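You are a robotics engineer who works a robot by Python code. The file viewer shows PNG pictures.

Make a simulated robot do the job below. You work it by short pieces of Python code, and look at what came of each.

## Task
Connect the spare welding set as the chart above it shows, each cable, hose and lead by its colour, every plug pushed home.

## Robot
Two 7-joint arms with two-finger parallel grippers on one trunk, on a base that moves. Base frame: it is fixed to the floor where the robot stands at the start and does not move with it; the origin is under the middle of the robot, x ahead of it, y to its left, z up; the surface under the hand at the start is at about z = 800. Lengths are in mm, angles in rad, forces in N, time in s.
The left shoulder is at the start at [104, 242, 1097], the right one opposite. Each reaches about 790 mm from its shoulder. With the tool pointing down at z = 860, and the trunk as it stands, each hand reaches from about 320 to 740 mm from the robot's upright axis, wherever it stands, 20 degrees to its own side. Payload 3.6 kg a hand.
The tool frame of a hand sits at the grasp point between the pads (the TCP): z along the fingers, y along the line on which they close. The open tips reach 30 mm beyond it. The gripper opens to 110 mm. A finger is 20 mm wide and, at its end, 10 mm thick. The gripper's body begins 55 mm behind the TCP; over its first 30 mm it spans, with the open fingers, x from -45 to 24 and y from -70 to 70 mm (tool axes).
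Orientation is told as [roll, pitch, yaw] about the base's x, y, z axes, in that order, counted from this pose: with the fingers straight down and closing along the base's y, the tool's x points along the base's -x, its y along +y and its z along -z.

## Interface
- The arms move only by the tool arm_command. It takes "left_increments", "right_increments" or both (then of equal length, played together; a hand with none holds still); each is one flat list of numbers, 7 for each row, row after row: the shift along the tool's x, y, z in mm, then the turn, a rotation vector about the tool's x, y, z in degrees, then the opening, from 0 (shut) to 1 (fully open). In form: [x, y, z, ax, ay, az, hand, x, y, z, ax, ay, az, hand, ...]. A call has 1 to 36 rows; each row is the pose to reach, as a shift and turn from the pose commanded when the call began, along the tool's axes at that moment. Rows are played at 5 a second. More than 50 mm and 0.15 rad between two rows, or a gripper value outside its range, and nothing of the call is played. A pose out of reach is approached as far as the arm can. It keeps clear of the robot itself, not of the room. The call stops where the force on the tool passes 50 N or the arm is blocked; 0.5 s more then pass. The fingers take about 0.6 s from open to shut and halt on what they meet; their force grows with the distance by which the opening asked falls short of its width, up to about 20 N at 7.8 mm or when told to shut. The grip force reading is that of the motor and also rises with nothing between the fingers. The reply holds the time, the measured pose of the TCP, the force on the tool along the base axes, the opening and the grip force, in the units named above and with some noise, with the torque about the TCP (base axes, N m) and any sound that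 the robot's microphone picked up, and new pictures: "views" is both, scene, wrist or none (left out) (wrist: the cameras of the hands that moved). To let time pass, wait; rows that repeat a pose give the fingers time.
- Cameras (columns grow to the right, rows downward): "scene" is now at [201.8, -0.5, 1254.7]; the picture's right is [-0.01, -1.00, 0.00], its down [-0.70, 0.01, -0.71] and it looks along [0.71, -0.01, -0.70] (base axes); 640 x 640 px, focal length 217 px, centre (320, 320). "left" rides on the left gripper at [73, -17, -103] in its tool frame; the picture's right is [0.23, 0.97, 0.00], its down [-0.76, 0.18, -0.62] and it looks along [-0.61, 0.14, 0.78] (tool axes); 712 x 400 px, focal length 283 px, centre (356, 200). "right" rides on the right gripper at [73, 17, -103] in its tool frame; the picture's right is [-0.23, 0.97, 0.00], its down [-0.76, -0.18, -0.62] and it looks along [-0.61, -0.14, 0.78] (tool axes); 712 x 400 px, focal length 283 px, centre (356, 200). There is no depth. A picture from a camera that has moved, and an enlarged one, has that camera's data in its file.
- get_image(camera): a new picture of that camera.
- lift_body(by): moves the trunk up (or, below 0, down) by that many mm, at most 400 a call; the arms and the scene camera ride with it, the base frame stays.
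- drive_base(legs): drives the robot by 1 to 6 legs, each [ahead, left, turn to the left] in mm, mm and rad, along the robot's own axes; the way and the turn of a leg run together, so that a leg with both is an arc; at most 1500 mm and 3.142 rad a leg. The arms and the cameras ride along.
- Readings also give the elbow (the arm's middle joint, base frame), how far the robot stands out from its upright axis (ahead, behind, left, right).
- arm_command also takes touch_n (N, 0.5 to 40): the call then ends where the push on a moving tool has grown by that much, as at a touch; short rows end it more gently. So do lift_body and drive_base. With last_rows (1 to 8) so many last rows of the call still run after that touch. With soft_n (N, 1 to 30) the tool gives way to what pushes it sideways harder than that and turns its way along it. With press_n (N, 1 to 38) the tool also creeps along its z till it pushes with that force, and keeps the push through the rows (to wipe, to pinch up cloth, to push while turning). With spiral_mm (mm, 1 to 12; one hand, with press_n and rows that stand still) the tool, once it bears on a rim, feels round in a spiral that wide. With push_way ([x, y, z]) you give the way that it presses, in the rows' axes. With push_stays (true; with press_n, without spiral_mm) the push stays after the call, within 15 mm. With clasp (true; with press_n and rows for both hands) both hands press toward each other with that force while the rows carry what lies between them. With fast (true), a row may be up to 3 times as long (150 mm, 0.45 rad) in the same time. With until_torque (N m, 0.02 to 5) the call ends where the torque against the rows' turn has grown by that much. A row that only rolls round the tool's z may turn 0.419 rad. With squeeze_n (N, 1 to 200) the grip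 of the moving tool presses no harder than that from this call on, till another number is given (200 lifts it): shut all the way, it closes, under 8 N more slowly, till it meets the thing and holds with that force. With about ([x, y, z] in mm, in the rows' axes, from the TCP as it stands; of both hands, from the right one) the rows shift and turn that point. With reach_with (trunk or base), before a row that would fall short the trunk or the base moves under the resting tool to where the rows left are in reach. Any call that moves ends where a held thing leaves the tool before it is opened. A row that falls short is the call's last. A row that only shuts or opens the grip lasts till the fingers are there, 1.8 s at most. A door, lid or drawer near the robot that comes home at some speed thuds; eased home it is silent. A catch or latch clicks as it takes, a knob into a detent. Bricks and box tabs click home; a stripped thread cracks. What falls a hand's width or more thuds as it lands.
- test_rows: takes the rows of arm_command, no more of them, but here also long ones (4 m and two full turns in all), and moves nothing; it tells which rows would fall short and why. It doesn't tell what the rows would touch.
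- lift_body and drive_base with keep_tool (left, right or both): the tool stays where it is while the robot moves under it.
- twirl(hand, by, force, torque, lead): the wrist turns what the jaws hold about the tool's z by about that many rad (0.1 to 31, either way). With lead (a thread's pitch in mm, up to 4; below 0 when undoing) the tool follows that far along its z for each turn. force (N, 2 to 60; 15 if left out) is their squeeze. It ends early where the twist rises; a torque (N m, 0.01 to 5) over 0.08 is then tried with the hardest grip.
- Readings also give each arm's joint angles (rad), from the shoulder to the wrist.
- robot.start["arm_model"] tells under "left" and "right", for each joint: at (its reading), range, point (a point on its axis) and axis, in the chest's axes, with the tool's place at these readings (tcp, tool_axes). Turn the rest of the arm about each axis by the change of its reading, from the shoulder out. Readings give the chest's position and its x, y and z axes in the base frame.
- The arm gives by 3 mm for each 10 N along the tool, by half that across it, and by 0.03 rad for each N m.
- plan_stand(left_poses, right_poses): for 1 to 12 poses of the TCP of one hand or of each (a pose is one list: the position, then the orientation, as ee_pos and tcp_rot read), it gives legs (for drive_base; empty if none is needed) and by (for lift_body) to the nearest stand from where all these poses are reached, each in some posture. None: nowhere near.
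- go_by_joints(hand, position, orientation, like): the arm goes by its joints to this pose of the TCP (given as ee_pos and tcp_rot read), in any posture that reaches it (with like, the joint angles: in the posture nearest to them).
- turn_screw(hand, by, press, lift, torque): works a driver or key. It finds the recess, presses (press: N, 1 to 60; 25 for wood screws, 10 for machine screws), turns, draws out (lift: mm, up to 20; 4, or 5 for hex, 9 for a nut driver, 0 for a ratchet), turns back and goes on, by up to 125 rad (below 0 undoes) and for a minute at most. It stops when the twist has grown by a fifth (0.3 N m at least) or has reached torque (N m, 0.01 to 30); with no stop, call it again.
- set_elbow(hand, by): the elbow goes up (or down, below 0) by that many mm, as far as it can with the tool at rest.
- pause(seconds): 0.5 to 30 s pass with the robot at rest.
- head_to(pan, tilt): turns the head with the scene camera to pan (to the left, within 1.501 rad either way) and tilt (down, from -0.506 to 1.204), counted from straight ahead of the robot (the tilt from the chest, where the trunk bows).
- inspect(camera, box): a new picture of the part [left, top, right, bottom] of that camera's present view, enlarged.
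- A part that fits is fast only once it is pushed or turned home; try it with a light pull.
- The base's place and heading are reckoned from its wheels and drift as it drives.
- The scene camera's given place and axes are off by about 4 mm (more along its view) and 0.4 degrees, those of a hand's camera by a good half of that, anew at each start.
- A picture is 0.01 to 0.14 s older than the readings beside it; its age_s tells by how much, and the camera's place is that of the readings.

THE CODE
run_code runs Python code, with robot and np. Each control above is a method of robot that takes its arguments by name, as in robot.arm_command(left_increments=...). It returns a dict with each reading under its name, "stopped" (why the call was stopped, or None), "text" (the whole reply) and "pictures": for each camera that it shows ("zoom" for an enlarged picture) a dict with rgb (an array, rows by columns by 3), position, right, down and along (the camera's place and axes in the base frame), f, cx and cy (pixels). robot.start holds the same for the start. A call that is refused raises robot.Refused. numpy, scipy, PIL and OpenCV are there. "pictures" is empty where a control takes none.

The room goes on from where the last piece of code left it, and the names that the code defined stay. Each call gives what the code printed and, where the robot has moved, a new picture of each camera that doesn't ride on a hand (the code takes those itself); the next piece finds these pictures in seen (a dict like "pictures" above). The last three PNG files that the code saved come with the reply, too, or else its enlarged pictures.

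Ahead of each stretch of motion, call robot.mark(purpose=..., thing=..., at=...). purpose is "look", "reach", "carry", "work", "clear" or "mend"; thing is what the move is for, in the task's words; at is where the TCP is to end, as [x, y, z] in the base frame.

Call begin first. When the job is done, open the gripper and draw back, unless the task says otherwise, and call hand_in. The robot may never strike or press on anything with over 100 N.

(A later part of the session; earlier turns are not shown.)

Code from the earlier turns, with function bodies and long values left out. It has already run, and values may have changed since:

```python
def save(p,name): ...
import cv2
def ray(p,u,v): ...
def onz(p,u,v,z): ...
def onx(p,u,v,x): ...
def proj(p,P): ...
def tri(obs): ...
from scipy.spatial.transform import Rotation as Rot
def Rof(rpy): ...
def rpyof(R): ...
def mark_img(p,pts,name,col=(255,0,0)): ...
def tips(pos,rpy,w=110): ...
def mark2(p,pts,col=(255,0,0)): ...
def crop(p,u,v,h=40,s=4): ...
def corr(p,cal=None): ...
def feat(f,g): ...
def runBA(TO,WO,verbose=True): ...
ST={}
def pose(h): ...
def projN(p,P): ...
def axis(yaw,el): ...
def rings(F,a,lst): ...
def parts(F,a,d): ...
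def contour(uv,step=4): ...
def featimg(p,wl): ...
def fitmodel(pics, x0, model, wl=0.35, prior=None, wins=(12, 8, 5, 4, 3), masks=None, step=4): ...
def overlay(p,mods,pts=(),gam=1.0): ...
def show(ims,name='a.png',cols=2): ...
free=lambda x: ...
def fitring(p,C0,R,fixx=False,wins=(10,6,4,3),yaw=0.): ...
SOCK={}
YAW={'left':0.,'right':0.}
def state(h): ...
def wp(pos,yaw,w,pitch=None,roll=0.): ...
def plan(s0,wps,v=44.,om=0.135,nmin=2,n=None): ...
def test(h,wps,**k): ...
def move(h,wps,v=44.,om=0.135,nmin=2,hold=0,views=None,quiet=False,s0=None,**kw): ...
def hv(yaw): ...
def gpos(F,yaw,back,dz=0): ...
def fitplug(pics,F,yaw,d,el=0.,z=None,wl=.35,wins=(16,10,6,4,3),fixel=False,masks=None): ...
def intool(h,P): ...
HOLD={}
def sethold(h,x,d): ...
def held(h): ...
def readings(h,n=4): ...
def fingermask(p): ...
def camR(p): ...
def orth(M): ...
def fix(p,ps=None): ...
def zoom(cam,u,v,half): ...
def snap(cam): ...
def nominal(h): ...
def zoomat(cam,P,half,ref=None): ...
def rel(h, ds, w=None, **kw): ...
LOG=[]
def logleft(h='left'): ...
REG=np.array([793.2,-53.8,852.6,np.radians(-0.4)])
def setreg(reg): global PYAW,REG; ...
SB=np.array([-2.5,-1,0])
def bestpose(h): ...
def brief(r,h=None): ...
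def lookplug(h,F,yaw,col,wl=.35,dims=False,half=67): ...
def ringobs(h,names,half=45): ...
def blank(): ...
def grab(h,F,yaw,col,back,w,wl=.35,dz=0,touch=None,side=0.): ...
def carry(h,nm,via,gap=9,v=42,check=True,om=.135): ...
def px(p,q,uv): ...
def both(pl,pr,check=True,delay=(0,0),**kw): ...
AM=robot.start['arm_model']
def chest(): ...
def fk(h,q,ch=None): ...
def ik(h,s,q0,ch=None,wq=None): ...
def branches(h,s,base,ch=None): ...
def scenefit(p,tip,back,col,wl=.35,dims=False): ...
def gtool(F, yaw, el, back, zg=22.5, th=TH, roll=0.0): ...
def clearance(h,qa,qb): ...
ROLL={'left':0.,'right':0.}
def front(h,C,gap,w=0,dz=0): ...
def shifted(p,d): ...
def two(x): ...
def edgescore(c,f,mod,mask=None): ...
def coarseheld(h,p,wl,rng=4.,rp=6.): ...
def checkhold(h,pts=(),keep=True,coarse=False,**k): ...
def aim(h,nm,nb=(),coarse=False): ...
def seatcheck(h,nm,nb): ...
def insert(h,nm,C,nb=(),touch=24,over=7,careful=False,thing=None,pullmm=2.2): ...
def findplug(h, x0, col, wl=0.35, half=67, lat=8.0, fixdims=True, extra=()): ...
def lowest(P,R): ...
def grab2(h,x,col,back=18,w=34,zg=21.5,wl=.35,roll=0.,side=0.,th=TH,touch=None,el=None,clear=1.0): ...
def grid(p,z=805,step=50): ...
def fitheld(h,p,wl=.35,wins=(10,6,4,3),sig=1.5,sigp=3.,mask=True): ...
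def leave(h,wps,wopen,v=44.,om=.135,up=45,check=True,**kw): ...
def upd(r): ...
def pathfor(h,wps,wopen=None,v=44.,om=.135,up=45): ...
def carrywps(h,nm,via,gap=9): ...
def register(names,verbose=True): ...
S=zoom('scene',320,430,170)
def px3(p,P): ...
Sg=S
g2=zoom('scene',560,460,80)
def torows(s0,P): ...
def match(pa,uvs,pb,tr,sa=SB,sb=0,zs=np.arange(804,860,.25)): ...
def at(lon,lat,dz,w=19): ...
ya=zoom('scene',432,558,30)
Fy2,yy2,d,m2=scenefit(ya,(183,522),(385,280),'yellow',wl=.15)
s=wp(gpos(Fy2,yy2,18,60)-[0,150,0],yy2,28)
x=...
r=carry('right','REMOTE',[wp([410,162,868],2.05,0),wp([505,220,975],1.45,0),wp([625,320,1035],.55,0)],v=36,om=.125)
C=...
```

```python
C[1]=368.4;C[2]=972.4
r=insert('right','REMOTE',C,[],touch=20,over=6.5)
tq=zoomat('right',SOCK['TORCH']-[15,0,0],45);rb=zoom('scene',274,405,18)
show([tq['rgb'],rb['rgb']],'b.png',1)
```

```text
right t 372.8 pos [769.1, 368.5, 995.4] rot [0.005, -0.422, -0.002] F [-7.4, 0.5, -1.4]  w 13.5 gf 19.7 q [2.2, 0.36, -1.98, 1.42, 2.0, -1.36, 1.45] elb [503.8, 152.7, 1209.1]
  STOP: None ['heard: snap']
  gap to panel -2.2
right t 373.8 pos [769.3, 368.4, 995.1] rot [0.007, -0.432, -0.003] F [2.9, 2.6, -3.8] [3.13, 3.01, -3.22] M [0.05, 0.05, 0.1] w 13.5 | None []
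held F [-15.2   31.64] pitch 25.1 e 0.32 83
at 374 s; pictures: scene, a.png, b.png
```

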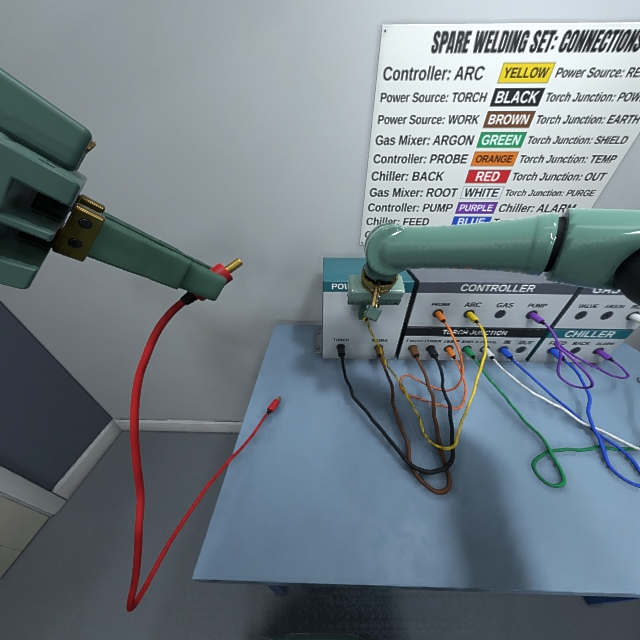

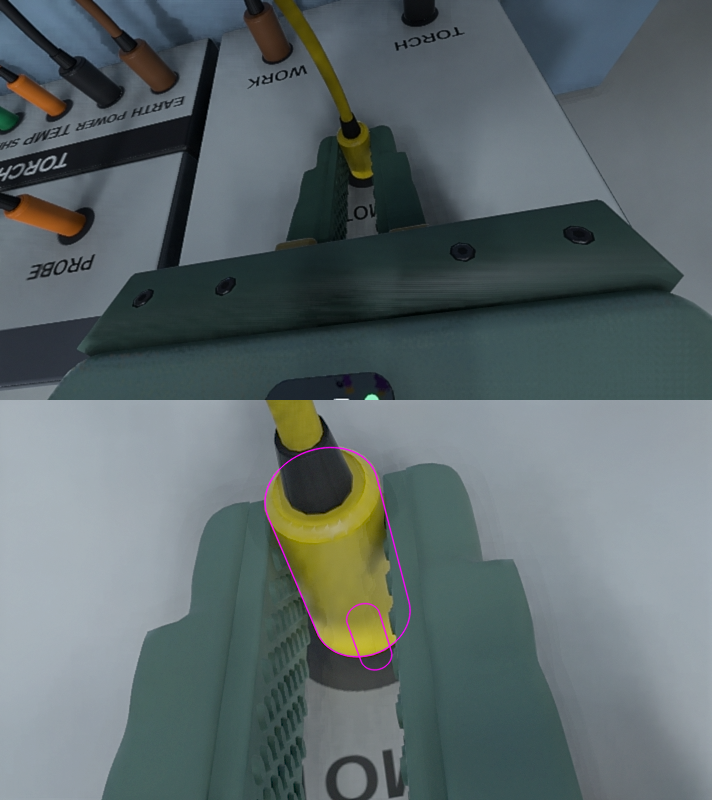

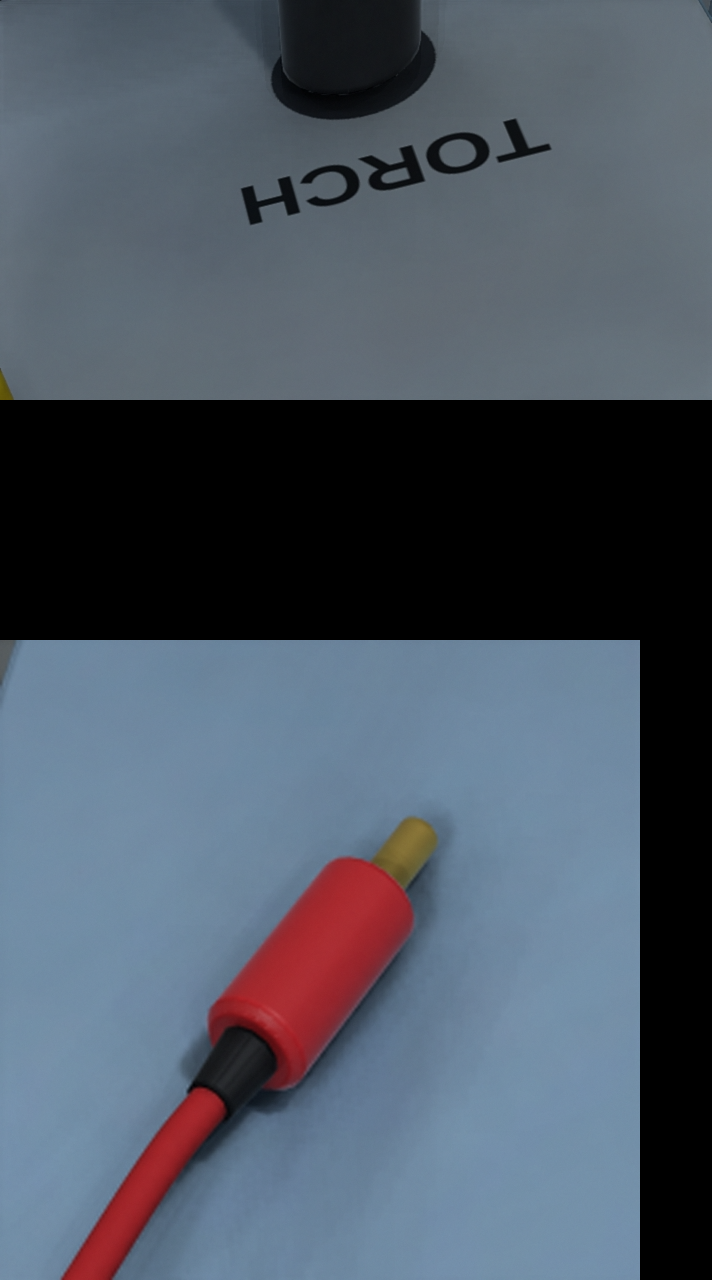

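```python
Fr,yr,d,m2=scenefit(rb,(423,190),(256,405),'red',wl=.2)
s=wp(gpos(Fr,yr,18,48),yr,30);g_=wp(gpos(Fr,yr,18,0),yr,30)
wps=[wp([690,400,1030],-.1,30),wp([625,530,960],yr,30),s]
test('right',wps+[g_])
q=np.array(ST['right_joint angles'])
Pl,Rl=pose('left');lp=[Pl+Rl@np.array(v,float) for v in([0,0,30],[-28,0,38],[-45,70,-55],[-45,-70,-55],[24,70,-55],[24,-70,-55],[90,-17,-103])]
def segd(p,a,b):
    t=np.clip((p-a)@(b-a)/((b-a)@(b-a)),0,1);return np.linalg.norm(p-a-t*(b-a))
for w in wps+[g_]:
    q,e=ik('right',w,q);pts=fk('right',q)[2];print(q,round(e,1),pts[3],pts[5],[round(segd(p_,pts[3],pts[5])) for p_ in lp])
print(fk('left',ST['left_joint angles'])[2])
```

```text
red F [637.99 588.02 811.45] yaw -26.3 e 0.46 148
11 every row is in reach
[ 2.31  0.37 -1.92  1.71  2.04 -1.54  1.88] 0.0 [ 489.53  148.45 1244.85] [ 610.16  408.02 1202.21] [206, 181, 265, 260, 297, 293, 365]
[ 2.19 -0.09 -1.91  1.54  2.12 -1.72  2.59] 0.0 [ 509.35  291.71 1214.73] [ 553.1   565.61 1132.21] [93, 87, 176, 196, 167, 202, 237]
[ 2.   -0.35 -1.98  1.27  2.01 -1.66  2.6 ] 0.0 [ 500.78  367.19 1151.58] [ 541.17  635.97 1052.21] [120, 122, 222, 219, 194, 213, 244]
[ 1.9  -0.37 -2.05  1.22  1.92 -1.59  2.59] 0.0 [ 500.66  374.25 1120.86] [ 541.17  635.97 1004.21] [154, 156, 260, 245, 233, 238, 273]
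[array([ 215.65,  647.65, 1105.56]), array([ 214.68,  715.74, 1105.53]), array([ 255.1 ,  792.99, 1139.52]), array([ 360.91,  957.69, 1240.66]), array([ 376.73,  876.38, 1290.42]), array([ 373.97,  689.18, 1347.92]), array([ 400.88,  658.87, 1310.66])]
at 374 s; pictures: scene
```

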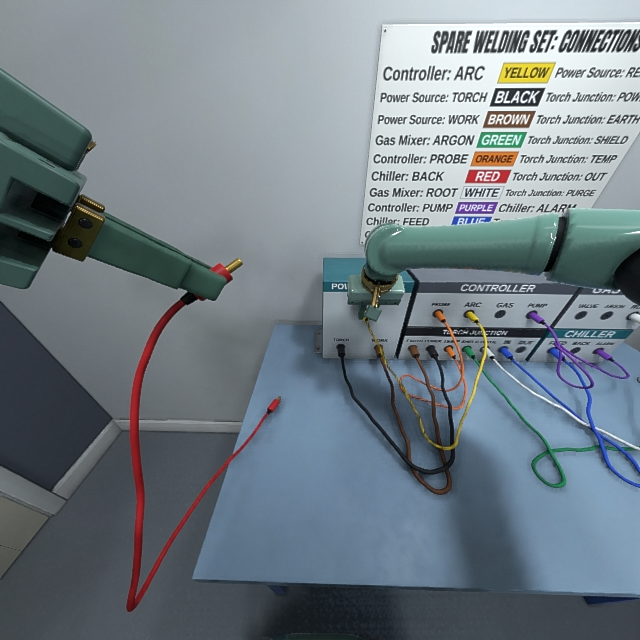

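```python
robot.mark(purpose='reach',thing='second red plug',at=s[:3].tolist())
r=leave('right',[wp([705,420,1015],-.1,30),wp([655,540,930],yr,30),s],27)
if r and not r['stopped']: x,p=findplug('right',np.r_[Fr,yr,0],'red',wl=.2)
```

```text
right t 377.6 pos [611.8, 600.8, 881.5] rot [-0.002, -0.435, -0.461] F [0.2, 0.1, -0.3]  w 30.2 gf 0.1 q [2.04, -0.36, -2.01, 1.27, 2.04, -1.62, 2.59] elb [492.9, 369.8, 1157.5]
   rows 11 err [-1.27  0.45  1.5 ]
plug [639.31 586.71 810.32] [-22.15  -8.43] 0.06 100
at 378 s; pictures: scene, a.png
```

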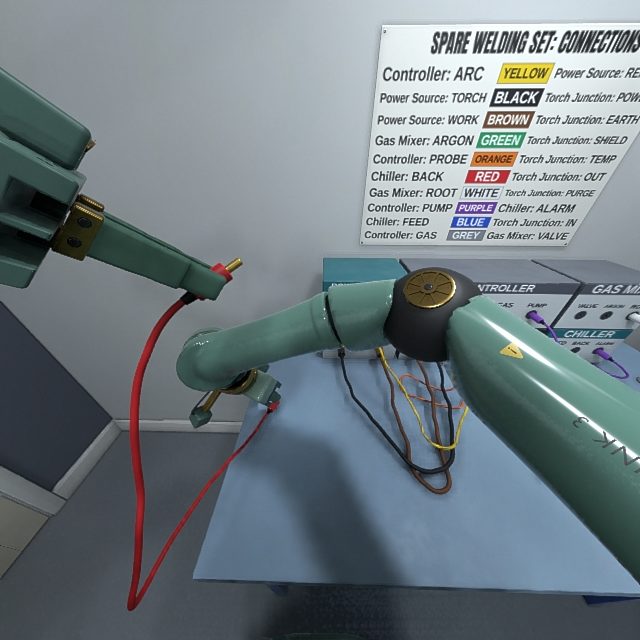

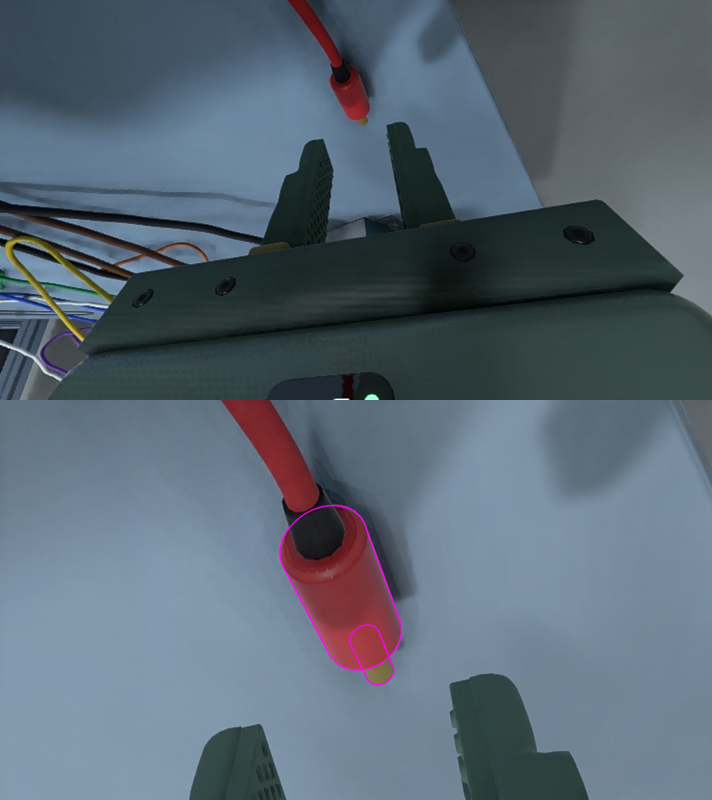

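```python
robot.mark(purpose='reach',thing='second red plug',at=gpos(x[:3],x[3],18).tolist())
_=grab2('right',x,'red',w=30,back=17.5,clear=.2,wl=.2,zg=21)
```

```text
TCP [617.73 595.49 833.01] lifted 0
right t 379.5 pos [618.4, 594.8, 831.5] rot [0.0, -0.292, -0.386] F [1.5, 0.9, 2.3]  w 15.4 gf 19.2 q [1.88, -0.29, -2.0, 1.22, 1.96, -1.52, 2.39] elb [509.8, 350.8, 1116.6]
expected [-15.86  -0.35  28.4 ]
coarse [-15.86  -0.35  26.4 ] 22.0
held F [-15.55  26.57] pitch 23.7 e 0.1 105
at 380 s; pictures: scene, a.png
```

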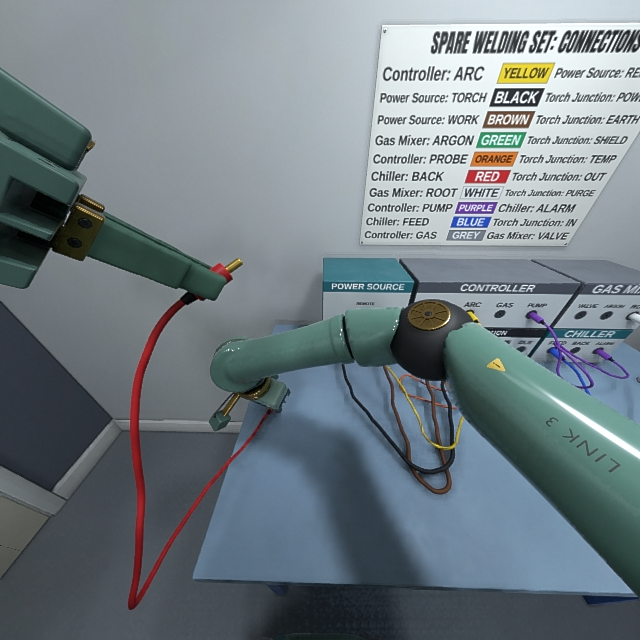

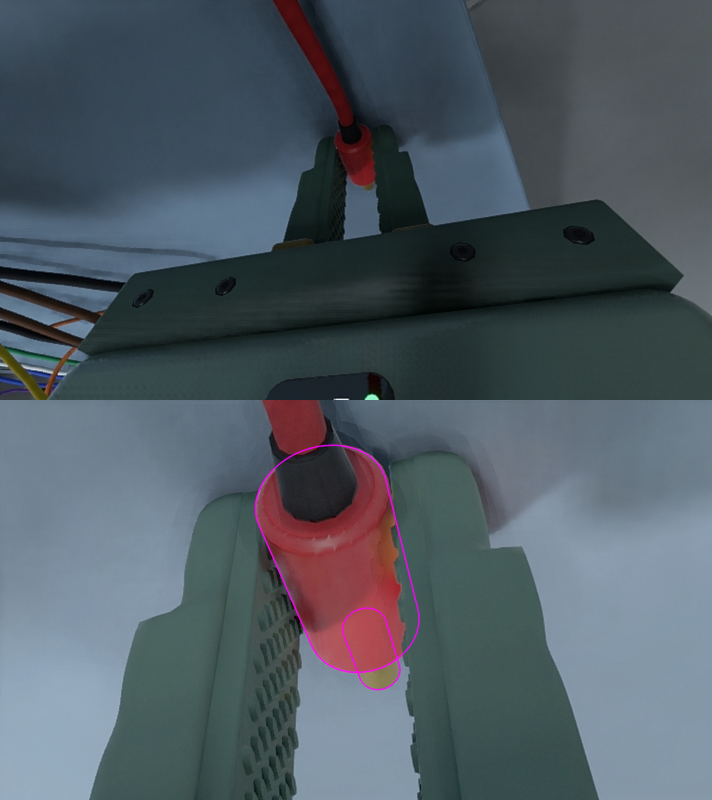

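```python
bx,by,bh=ST['robot x, y, heading'];cpos,cR=chest()
def chestat(X,Y,H,dz=0):
    Rz=Rot.from_euler('z',H-bh).as_matrix();return np.array([X,Y,0])+Rz@(cpos-[bx,by,0])+[0,0,dz],Rz@cR
print(AM['left']['range'])
ROLL['left']=.5;ROLL['right']=-.25
tl=front('left',SOCK['OUT'],-14.7-4);tr_=front('right',SOCK['BACK'],-14.7-4);print(tl,tr_)
ql=np.array([2.2,.3,-2.0,1.3,2.0,-1.4,1.5]);qr=ql.copy()
for X,Y,H in ((116,0,0),(116,-60,0),(116,-90,0),(116,-125,0),(116,0,-.25),(116,-30,-.25),(116,-60,-.25),(116,0,-.4)):
    ch=chestat(X,Y,H);q,e=ik('left',tl,ql,ch);q2,e2_=ik('right',tr_,qr,ch)
    print((X,Y,H),'L',q,round(e,1),'| R',q2,round(e2_,1),fk('right',q2,ch)[2][3])
print(robot.plan_stand(left_poses=[tl[:6].tolist()],right_poses=[tr_[:6].tolist()])['text'])
```

```text
[[-1.15192, 2.96706], [-0.40143, 2.56563], [-2.56563, 2.56563], [0.03491, 2.51327], [-2.86234, 2.86234], [-2.86234, 2.86234], [-3.00197, 3.00197]]
[ 771.96 -107.95  871.81    0.54   -0.38   -0.22    0.  ] [ 773.87 -245.69  870.01   -0.27   -0.4     0.11    0.  ]
(116, 0, 0) L [ 1.63 -0.39 -1.57  0.66  1.37 -1.84  1.51] 45.4 | R [ 2.04  0.52 -2.17  1.46  1.67 -1.26  1.36] 0.0 [ 496.36 -375.79 1153.82]
(116, -60, 0) L [ 1.63 -0.39 -1.57  0.55  1.4  -1.89  1.46] 11.4 | R [ 2.01  0.38 -2.14  1.41  1.71 -1.32  1.46] 0.0 [ 512.93 -394.46 1151.96]
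(116, -90, 0) L [ 1.79 -0.37 -2.05  0.59  1.85 -1.73  1.46] 0.0 | R [ 2.    0.31 -2.12  1.37  1.73 -1.35  1.5 ] 0.0 [ 519.43 -401.77 1149.73]
(116, -125, 0) L [ 1.85 -0.22 -2.06  0.84  1.85 -1.72  1.55] 0.0 | R [ 1.98  0.22 -2.1   1.31  1.77 -1.38  1.53] 0.0 [ 525.1  -408.71 1145.94]
(116, 0, -0.25) L [ 1.82 -0.22 -2.06  0.69  1.95 -1.85  1.67] 0.0 | R [ 1.92  0.08 -2.08  1.04  1.79 -1.24  1.11] 0.0 [ 457.11 -336.85 1127.61]
(116, -30, -0.25) L [ 1.87 -0.09 -2.08  0.91  1.94 -1.83  1.75] 0.0 | R [ 1.91  0.02 -2.07  1.01  1.8  -1.27  1.15] 0.0 [ 461.78 -346.37 1125.2 ]
(116, -60, -0.25) L [ 1.91  0.01 -2.1   1.08  1.93 -1.81  1.8 ] 0.0 | R [ 1.9  -0.06 -2.06  0.96  1.82 -1.3   1.19] 0.0 [ 465.3  -353.96 1121.72]
(116, 0, -0.4) L [ 1.91  0.08 -2.11  1.07  1.99 -1.87  1.89] 0.0 | R [ 1.82 -0.23 -2.04  0.62  1.89 -1.24  0.86] 0.0 [ 427.38 -287.88 1097.86]
legs: [[75.0, -525.0, 0.0], [0.0, 0.0, -0.262]]
by: 0.0
at 380 s; pictures: scene
```

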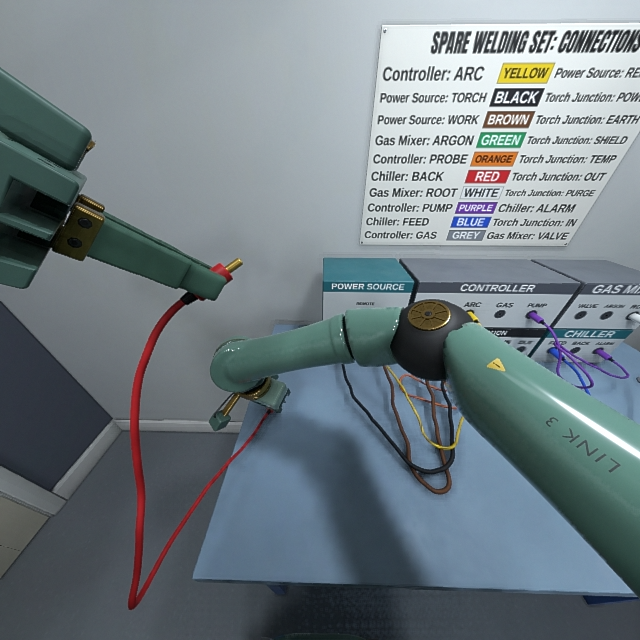

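```python
pr=pathfor('right',[wp([632,578,890],-.38,0,pitch=.4),wp([630,440,1040],-.2,0,pitch=.55),wp([565,323,1165],.1,0,pitch=.7)],v=36,om=.1)
pl=pathfor('left',[wp([520,630,1200],-.3,0,pitch=.72)],v=8,om=.05)
print(len(pl[1]),len(pr[1]))
robot.mark(purpose='carry',thing='red hose to OUT and BACK',at=tl[:3].tolist())
r=both(pl,pr,delay=(3,0))
show([snap('left')['rgb'],snap('right')['rgb']],'a.png',1)
```

```text
13 14
left t 383.1 pos [520.5, 628.1, 1199.7] rot [0.003, -0.721, -0.303] F [-0.4, 0.3, 0.0]  w 15.8 gf 20.3 q [2.66, 0.89, -1.51, 2.27, 2.34, -1.74, 1.69] elb [353.6, 943.7, 1270.7]
right t 383.1 pos [565.4, 323.3, 1162.0] rot [-0.002, -0.698, 0.107] F [-0.5, -0.1, -0.4]  w 15.4 gf 20.1 q [2.63, 0.81, -1.68, 2.25, 2.19, -1.75, 1.9] elb [384.4, 29.5, 1276.0]
rows 16
at 383 s; pictures: scene, a.png
```

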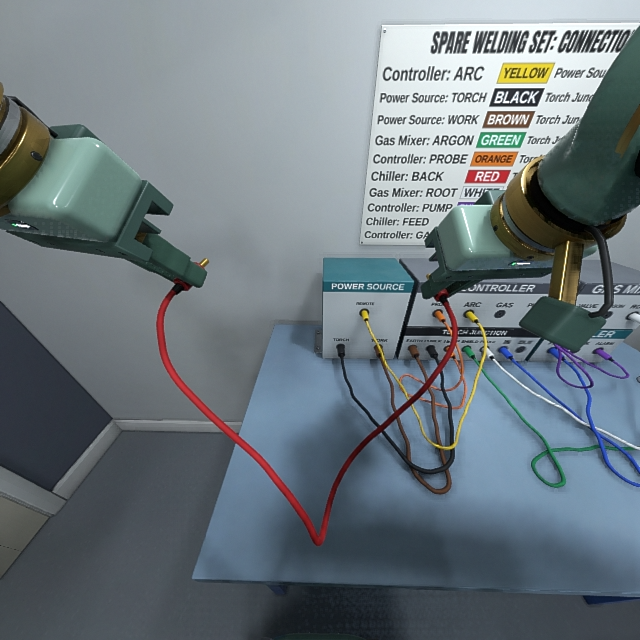

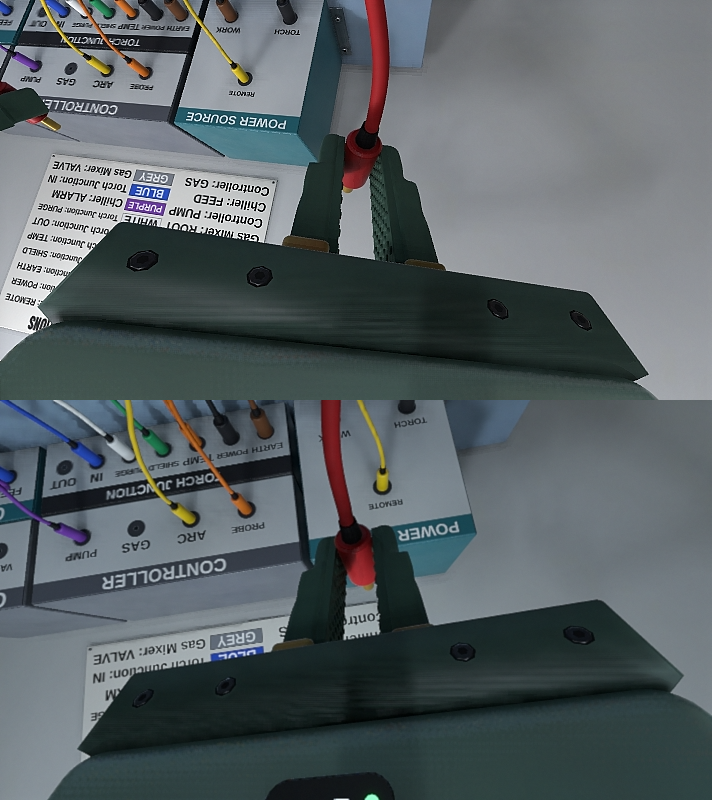

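```python
bx,by,bh=ST['robot x, y, heading'];dy=-30-by
robot.mark(purpose='carry',thing='red hose to OUT and BACK',at=tl[:3].tolist())
r=upd(robot.drive_base(legs=[[float(dy*np.sin(bh)),float(dy*np.cos(bh)),0],[0,0,float(-.25-bh)]]));brief(r);print(r['robot x, y, heading'],r['stopped'])
for h_ in('left','right'): YAW[h_]=ST[h_+'_tcp_rot'][2]
A_,B_=register(['GAS','OUT','VALVE','ARGON','BACK'])
show([snap('left')['rgb'],snap('right')['rgb']],'a.png',1)
```

```text
left t 387.8 pos [545.5, 15.1, 1199.4] rot [-0.002, -0.72, -0.56] F [-0.9, -0.5, -0.2]  w 15.8 gf 19.7 q [2.66, 0.89, -1.51, 2.27, 2.34, -1.74, 1.69] elb [465.4, 359.3, 1270.8]
right t 387.8 pos [509.6, -293.9, 1161.8] rot [0.003, -0.698, -0.161] F [-0.2, -0.5, -0.2]  w 15.4 gf 19.7 q [2.63, 0.81, -1.67, 2.25, 2.18, -1.74, 1.9] elb [259.6, -531.7, 1275.3]
[115.0, -35.0, -0.242] None
GAS [-1.94 -8.49 -0.03] 0.03 72
OUT [-0.66 -7.95 -0.68] 0.04 55
VALVE [-0.36 -8.03 -0.98] 0.04 72
ARGON [-2.34 -6.85  0.26] 0.03 72
BACK [-1.83 -8.54  0.29] 0.03 72
at 389 s; pictures: scene, a.png
```

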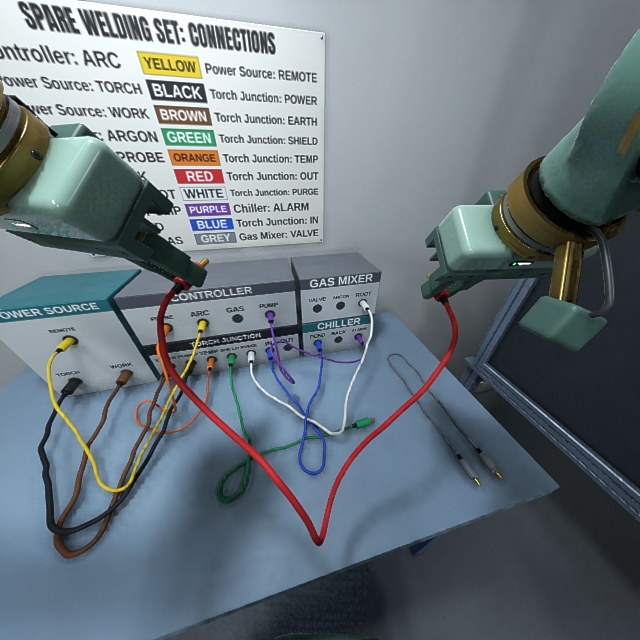

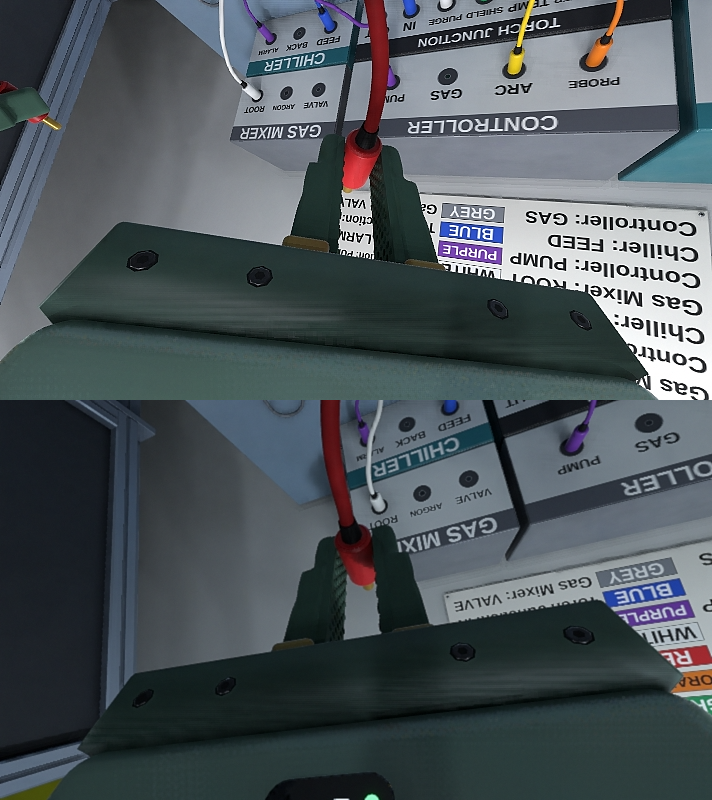

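```python
setreg(REG+[-1.4,-8,0,0])
print(ringobs('left',['GAS','VALVE','ARGON','BACK']).keys(),ringobs('right',['GAS','VALVE','ARGON','BACK']).keys())
ps=zoom('scene',315,355,65);pl_=zoom('left',330,30,45)
show([ps['rgb']],'a.png',1);show([pl_['rgb']],'b.png',1);print(type(LOG),len(LOG))
```

```text
GAS [792.84  12.87 970.66] d [-0.82  1.8  -2.94] 0.08 72
VALVE [ 792.42 -193.57  970.36] d [-1.04  0.86 -3.24] 0.1 72
ARGON [ 790.73 -257.79  971.4 ] d [-2.67  2.36 -2.2 ] 0.06 72
BACK [ 790.05 -257.45  850.55] d [-3.35  1.07 -2.05] 0.09 72
GAS [795.76  14.51 969.8 ] d [ 2.1   3.44 -3.8 ] 0.04 72
VALVE [ 796.52 -192.94  968.95] d [ 3.06  1.5  -4.65] 0.09 72
ARGON [ 794.68 -259.17  969.89] d [ 1.28  0.98 -3.71] 0.04 72
BACK [ 794.18 -259.33  847.73] d [ 0.78 -0.81 -4.87] 0.03 72
dict_keys(['GAS', 'VALVE', 'ARGON', 'BACK']) dict_keys(['GAS', 'VALVE', 'ARGON', 'BACK'])
<class 'list'> 4
at 394 s; pictures: a.png, b.png
```

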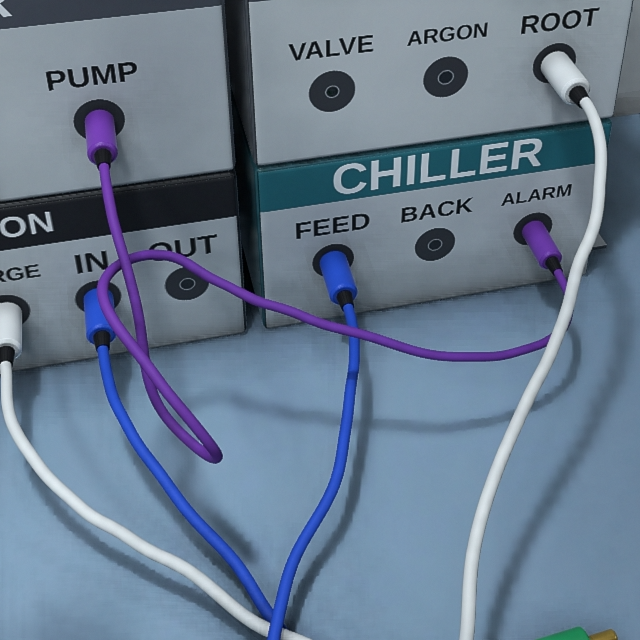

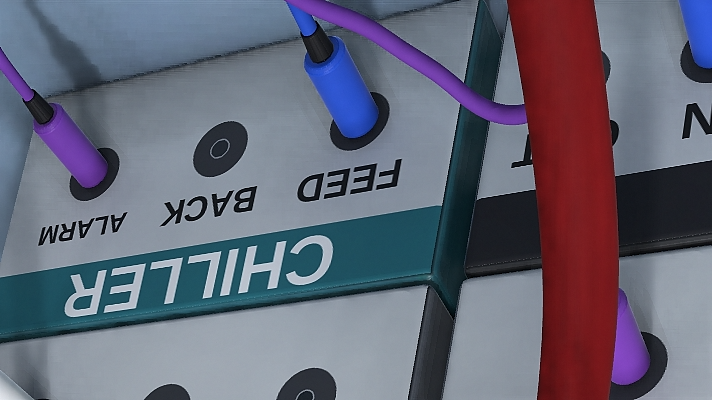

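```python
import os,glob
print(os.getcwd());fs=sorted(glob.glob('*.png'),key=os.path.getmtime);print(len(fs),fs[-40:])
for dd in ('/tmp','/tmp/outputs','..'):
    try: print(dd,os.listdir(dd)[:20])
    except Exception as e: print(e)
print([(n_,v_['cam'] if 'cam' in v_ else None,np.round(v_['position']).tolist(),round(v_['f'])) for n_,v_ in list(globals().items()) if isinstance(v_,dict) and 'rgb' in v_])
```

```text
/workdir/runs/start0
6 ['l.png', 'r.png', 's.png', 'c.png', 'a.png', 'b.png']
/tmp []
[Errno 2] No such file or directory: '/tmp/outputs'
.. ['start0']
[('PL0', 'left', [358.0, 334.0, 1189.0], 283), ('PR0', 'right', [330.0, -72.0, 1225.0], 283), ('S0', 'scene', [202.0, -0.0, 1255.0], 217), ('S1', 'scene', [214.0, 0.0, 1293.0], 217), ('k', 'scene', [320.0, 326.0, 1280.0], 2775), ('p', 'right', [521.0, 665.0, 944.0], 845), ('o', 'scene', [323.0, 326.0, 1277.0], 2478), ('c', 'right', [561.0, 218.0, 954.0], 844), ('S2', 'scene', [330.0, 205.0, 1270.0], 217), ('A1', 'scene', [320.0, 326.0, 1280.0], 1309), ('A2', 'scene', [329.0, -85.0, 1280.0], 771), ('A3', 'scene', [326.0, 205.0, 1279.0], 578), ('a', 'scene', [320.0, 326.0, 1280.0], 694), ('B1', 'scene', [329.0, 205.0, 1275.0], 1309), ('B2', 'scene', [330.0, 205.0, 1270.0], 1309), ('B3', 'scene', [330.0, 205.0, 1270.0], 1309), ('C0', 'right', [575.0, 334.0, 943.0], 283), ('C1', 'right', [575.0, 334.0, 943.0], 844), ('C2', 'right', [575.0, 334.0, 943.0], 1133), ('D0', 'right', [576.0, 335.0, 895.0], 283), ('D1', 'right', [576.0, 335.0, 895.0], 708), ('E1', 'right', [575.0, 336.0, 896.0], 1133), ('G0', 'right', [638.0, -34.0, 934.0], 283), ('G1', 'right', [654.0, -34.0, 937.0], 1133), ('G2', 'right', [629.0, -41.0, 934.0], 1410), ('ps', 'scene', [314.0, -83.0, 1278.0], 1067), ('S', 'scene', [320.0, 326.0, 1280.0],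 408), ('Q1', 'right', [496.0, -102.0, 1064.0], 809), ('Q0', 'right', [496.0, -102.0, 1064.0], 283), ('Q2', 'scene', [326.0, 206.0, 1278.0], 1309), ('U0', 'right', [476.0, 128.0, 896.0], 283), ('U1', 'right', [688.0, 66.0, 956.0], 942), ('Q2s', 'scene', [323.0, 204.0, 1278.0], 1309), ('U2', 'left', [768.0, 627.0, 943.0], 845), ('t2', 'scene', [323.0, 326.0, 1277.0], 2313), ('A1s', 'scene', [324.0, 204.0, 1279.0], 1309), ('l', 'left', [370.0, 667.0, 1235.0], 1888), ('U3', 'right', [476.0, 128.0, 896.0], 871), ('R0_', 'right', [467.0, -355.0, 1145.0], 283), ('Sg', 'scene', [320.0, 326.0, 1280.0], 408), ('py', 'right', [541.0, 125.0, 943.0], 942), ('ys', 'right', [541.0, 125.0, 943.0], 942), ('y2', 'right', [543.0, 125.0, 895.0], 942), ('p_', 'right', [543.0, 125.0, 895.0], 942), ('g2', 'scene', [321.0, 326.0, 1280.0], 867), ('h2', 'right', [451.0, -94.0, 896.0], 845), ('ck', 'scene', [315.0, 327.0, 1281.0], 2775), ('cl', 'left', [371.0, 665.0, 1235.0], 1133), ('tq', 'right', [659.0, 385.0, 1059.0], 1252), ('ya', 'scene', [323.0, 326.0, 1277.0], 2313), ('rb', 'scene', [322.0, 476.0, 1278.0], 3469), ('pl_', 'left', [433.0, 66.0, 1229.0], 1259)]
at 394 s; pictures: none, as the robot has not moved
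```

```python
def crop(p_,u0,v0,u1,v1,sc):
    q=dict(p_);q['rgb']=cv2.resize(p_['rgb'][v0:v1,u0:u1],None,fx=sc,fy=sc,interpolation=cv2.INTER_CUBIC);q['f']=p_['f']*sc;q['cx']=(p_['cx']-u0)*sc;q['cy']=(p_['cy']-v0)*sc;return q
show([S['rgb'],Sg['rgb']],'a.png',2)
```

```text
at 394 s; pictures: a.png
```

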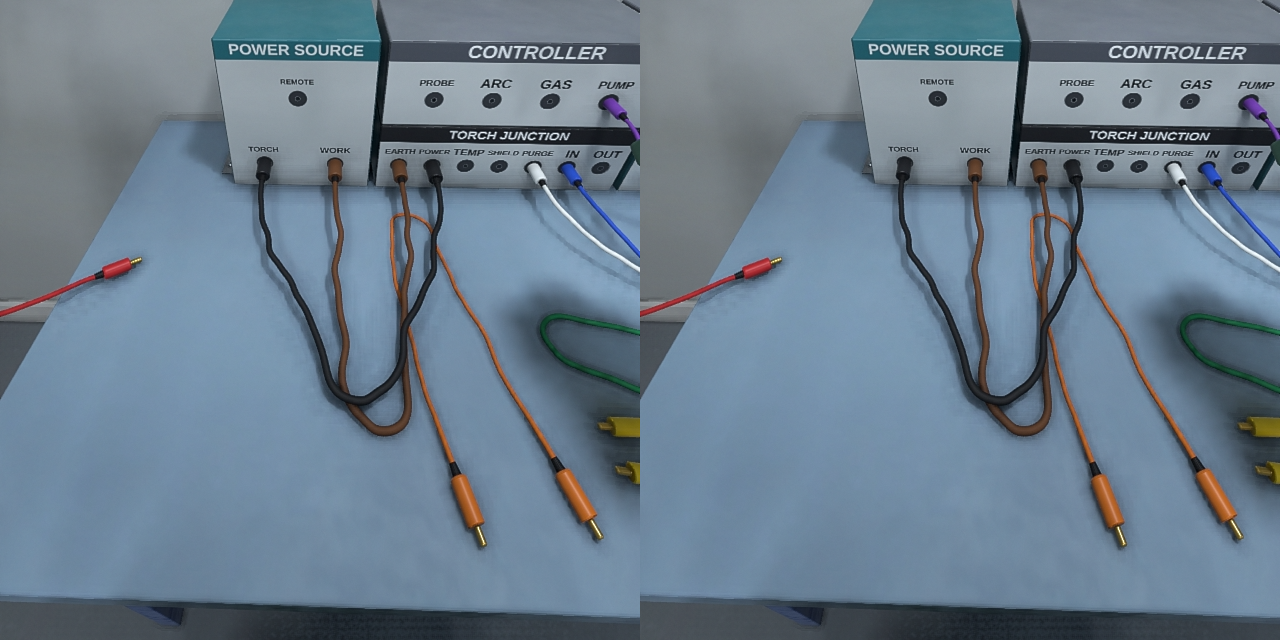

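```python
old=np.array([(484,323),(488,328),(497,340),(505,352),(514,367),(520,380),(520.5,384),(517,387.3),(511,386.5),(505,385),(495.6,378),(492.3,368),(493.5,357),(497,350),(503,348),(510,353),(525,365),(541.5,373),(556,376.7),(566,377.3),(568.8,373),(564.5,366.5),(558,360.6)],float)
oldz=np.c_[(old[:,0]-480)*4,(old[:,1]-380)*4]
cur=np.array([(103,160),(110,205),(125,260),(138,320),(148,380),(165,420),(195,450),(217,460),(213,443),(185,410),(150,372),(120,335),(104,295),(110,270),(140,256),(175,258),(210,280),(260,302),(330,325),(400,346),(460,357),(520,352),(550,338),(567,315),(566,285),(555,268)],float)
def dens(tr,n):
    d=np.r_[0,np.cumsum(np.linalg.norm(np.diff(tr,axis=0),axis=1))];t=np.linspace(0,d[-1],n);return np.c_[np.interp(t,d,tr[:,0]),np.interp(t,d,tr[:,1])]
ca,cb=shifted(corr(ps),SB) if False else corr(ps),corr(g2)
def rays(c,uv,sh):
    D=np.array([ray(c,*q)[1] for q in uv]);return np.array(ray(c,*uv[0])[0])+sh,D/np.linalg.norm(D,axis=1)[:,None]
A=dens(cur,90);Bq=dens(oldz,160);oa,Da=rays(ca,A,SB);ob,Db=rays(cb,Bq,SB+[-2.4,-5,0])
cost=np.zeros((90,160));PT=np.zeros((90,160,3))
for i in range(90):
    for j in range(160):
        M=np.c_[Da[i],-Db[j]];t=np.linalg.lstsq(M,ob-oa,rcond=None)[0];pa=oa+Da[i]*t[0];pb=ob+Db[j]*t[1];cost[i,j]=np.linalg.norm(pa-pb);PT[i,j]=pa
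acc=np.full((90,160),1e9);acc[0,:4]=cost[0,:4];bk=np.zeros((90,160),int)
for i in range(1,90):
    for j in range(160):
        js=np.arange(max(0,j-7),j+1);cc=acc[i-1,js]+0.03*np.linalg.norm(PT[i-1,js]-PT[i,j],axis=1)**2/3;kk=np.argmin(cc);acc[i,j]=cc[kk]+cost[i,j];bk[i,j]=js[kk]
j=156+np.argmin(acc[-1,156:]);PUR=[]
for i in range(89,-1,-1): PUR.append(np.r_[PT[i,j],cost[i,j]]);j=bk[i,j]
PUR=np.array(PUR[::-1]);print(PUR[::3].round(0));print('len',np.linalg.norm(np.diff(PUR[:,:3],axis=0),axis=1).sum())
```

```text
[[ 749.  -68.  978.    1.]
 [ 725.  -69.  973.    1.]
 [ 703.  -71.  968.    0.]
 [ 684.  -73.  961.    1.]
 [ 665.  -75.  956.    0.]
 [ 648.  -76.  950.    0.]
 [ 632.  -76.  944.    1.]
 [ 620.  -80.  934.    0.]
 [ 616.  -89.  920.    1.]
 [ 632. -101.  886.    1.]
 [ 666.  -97.  871.    0.]
 [ 673.  -87.  885.    2.]
 [ 676.  -77.  903.    0.]
 [ 675.  -68.  926.    1.]
 [ 675.  -63.  948.    0.]
 [ 673.  -66.  970.    5.]
 [ 690.  -80.  963.   11.]
 [ 703.  -97.  947.    7.]
 [ 701. -111.  933.    0.]
 [ 697. -126.  923.    0.]
 [ 697. -143.  910.    1.]
 [ 696. -161.  900.    1.]
 [ 697. -180.  887.    0.]
 [ 691. -198.  880.    0.]
 [ 690. -218.  871.    0.]
 [ 679. -234.  873.    0.]
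 [ 687. -259.  860.    0.]
 [ 687. -280.  861.    2.]
 [ 701. -303.  860.    1.]
 [ 732. -321.  854.    0.]]
len 704.2689156654815
at 394 s; pictures: none, as the robot has not moved
```

```python
ROLL['left']=.5
def rolled(h,nm,roll,du,dx,gap=9):
    r0=ROLL[h];t=front(h,SOCK[nm],gap);F=t[:3]+Rof(t[3:6])@HOLD[h]['F']
    F=F+np.array([0,-np.sin(r0),np.cos(r0)])*du+[dx,0,0]
    ROLL[h]=roll;t2=front(h,SOCK[nm],gap);ROLL[h]=r0
    t2[:3]=F-Rof(t2[3:6])@HOLD[h]['F'];return t2
w1=rolled('left','OUT',.15,190,-65);w1[1]=-140
wl_=[w1,rolled('left','OUT',.4,105,-16),rolled('left','OUT',.5,35,-5),rolled('left','OUT',.5,0,-2)]
print(np.array(wl_))
pl=pathfor('left',wl_,v=30,om=.1)
pr=pathfor('right',[wp([465,-305,1170],-.05,0,pitch=.65)],v=8,om=.03)
print(len(pl[1]),len(pr[1]))
q=np.array(ST['left_joint angles'])
for w in wl_:
    q,e=ik('left',w,q);print(q,round(e,1),fk('left',q)[2][5])
n=max(len(pl[1]),len(pr[1]))
print(robot.test_rows(left_increments=torows(*pl),right_increments=torows(pr[0],np.vstack([pr[1]]+[pr[1][-1:]]*(n-len(pr[1])))))['text'])
```

```text
[[ 677.86 -140.   1041.04    0.17   -0.43   -0.07    0.  ]
 [ 726.86 -164.29  964.93    0.44   -0.4    -0.18    0.  ]
 [ 737.86 -132.71  902.53    0.54   -0.38   -0.22    0.  ]
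 [ 740.86 -115.93  871.81    0.54   -0.38   -0.22    0.  ]]
17 8
[ 2.21  0.14 -1.76  1.47  2.19 -1.97  2.14] 0.0 [ 597.74 -165.65 1211.44]
[ 1.99 -0.12 -1.85  1.    2.08 -2.08  1.94] 0.0 [ 646.69 -231.31 1123.65]
[ 1.88 -0.09 -1.92  1.02  1.97 -2.05  1.93] 0.0 [ 657.67 -215.23 1053.76]
[ 1.84 -0.04 -1.95  1.07  1.91 -1.99  1.93] 0.0 [ 660.67 -198.45 1023.05]
every row is in reach
at 394 s; pictures: scene
```

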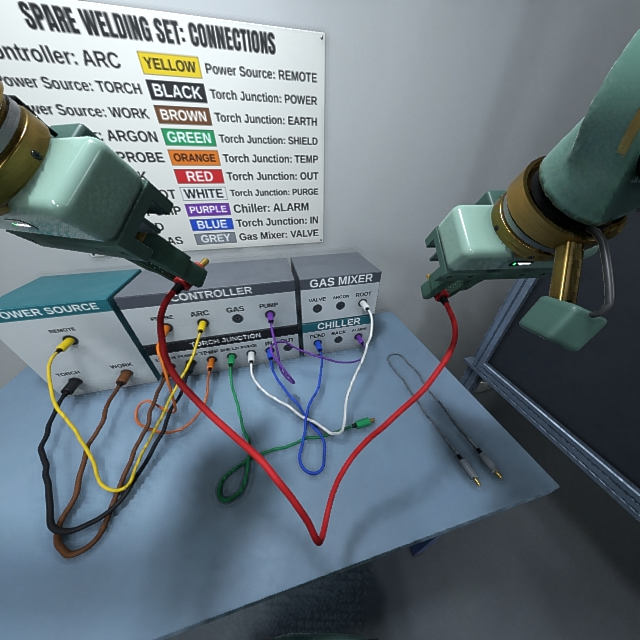

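```python
pl=pathfor('left',wl_[:2],v=32,om=.1)
robot.mark(purpose='carry',thing='red plug to OUT',at=wl_[-1][:3].tolist())
r=both(pl,pr);bestpose('left')
_=checkhold('left',sig=1.0)
o_=ringobs('left',['OUT','VALVE','BACK','ARGON'])
a=zoom('scene',315,355,65);show([a['rgb'],snap('right')['rgb']],'b.png',1)
```

```text
left t 397.4 pos [726.5, -165.1, 965.6] rot [0.442, -0.399, -0.176] F [0.0, -1.4, -0.2]  w 15.5 gf 19.6 q [2.1, -0.17, -2.06, 0.99, 2.21, -1.91, 1.86] elb [538.7, 28.8, 1182.6]
right t 397.4 pos [464.9, -304.5, 1170.8] rot [0.003, -0.653, -0.048] F [-0.2, 0.0, -0.9]  w 15.4 gf 20.2 q [2.68, 0.95, -1.61, 2.33, 2.35, -1.77, 1.77] elb [226.8, -550.6, 1261.6]
rows 13
held F [-15.29  31.65] pitch 24.0 e 0.34 94
OUT [ 791.38 -104.62  851.02] d [-2.17  0.69 -1.58] 0.07 43
VALVE [ 766.97 -195.94  980.72] d [-26.49  -1.51   7.12] 0.91 14
BACK [ 791.76 -260.02  850.54] d [-1.64 -1.5  -2.06] 0.08 72
ARGON none
at 397 s; pictures: scene, a.png, b.png
```

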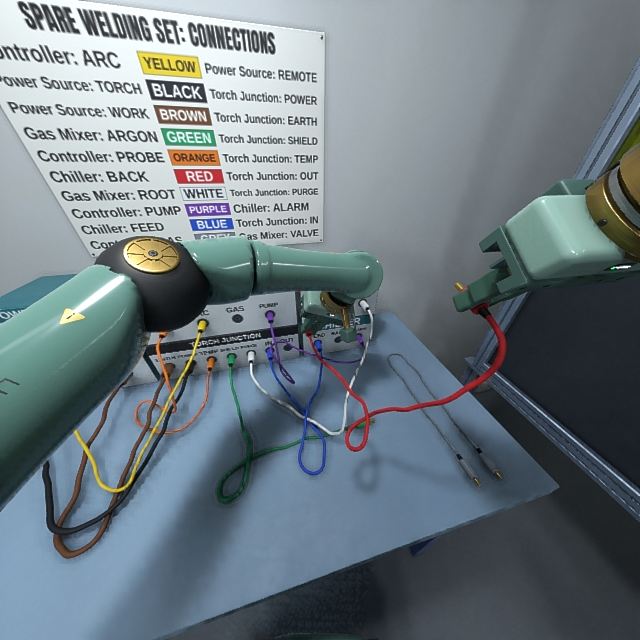

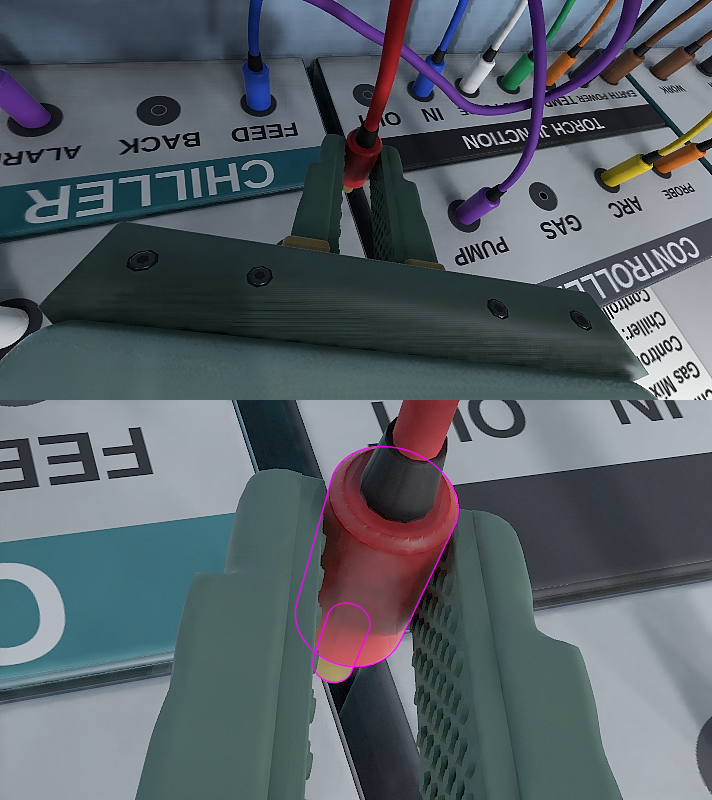

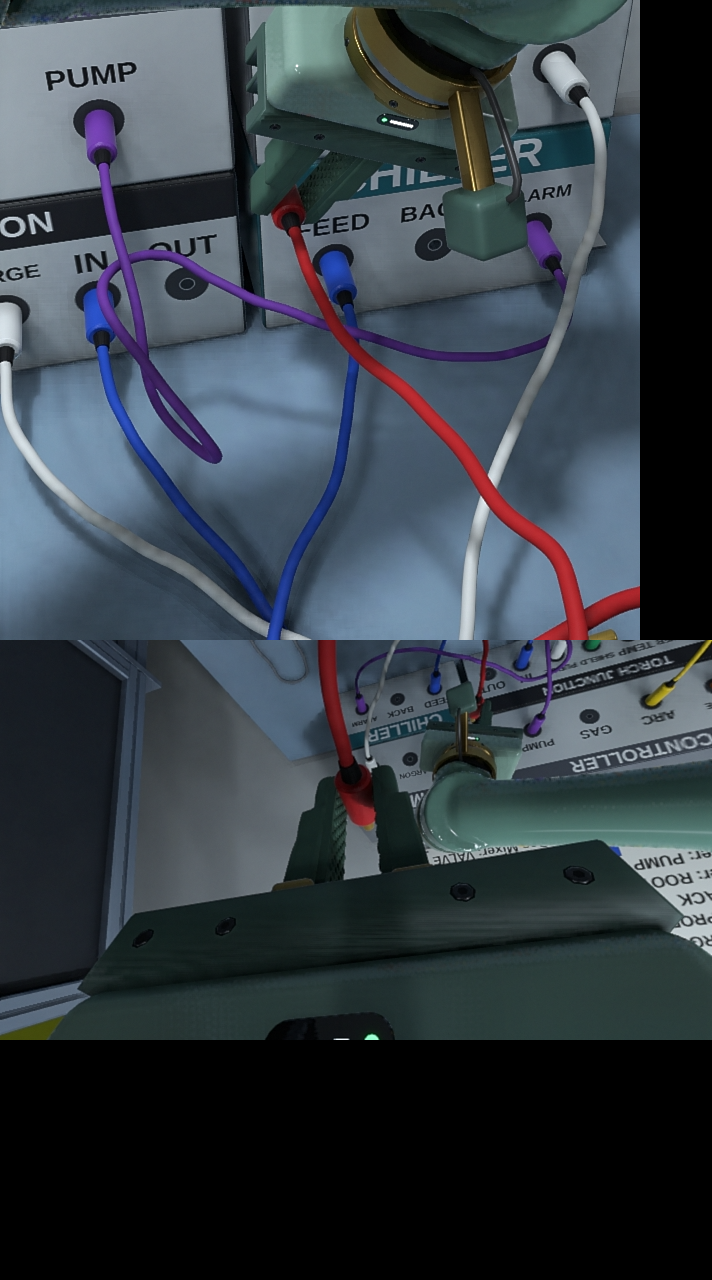

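```python
SOCK['OUT']=np.array([791.5,-104.8,851.])
r=move('left',[rolled('left','OUT',.5,40,-4),rolled('left','OUT',.5,0,0)],v=14,om=.05)
if not r['stopped']:
    C,ok=aim('left','OUT',['BACK'])
    a=zoom('scene',315,355,65);show([a['rgb']],'b.png',1)
```

```text
left t 399.6 pos [741.2, -115.6, 871.3] rot [0.534, -0.367, -0.217] F [-0.6, -1.0, -0.2]  w 15.5 gf 19.9 q [1.94, -0.1, -2.15, 1.06, 2.03, -1.8, 1.86] elb [555.0, 46.2, 1134.4]
   rows 9 err [0.26 0.16 0.46]
held F [-15.34  31.69] pitch 23.9 e 0.32 92
BACK [ 792.57 -259.39  851.71] d [-0.83 -0.87 -0.89] 0.17 42
OUT ring [ 792.88 -103.53  851.86] 0.19 29 | from neighbours [ 791.5 -104.8  851. ] | map [ 791.5 -104.8  851. ] | tip [ 783.33 -104.69  852.14]
  use [ 792.88 -103.53  851.86] tip->hole [ 9.56  1.15 -0.28] OK
at 400 s; pictures: scene, a.png, b.png
```

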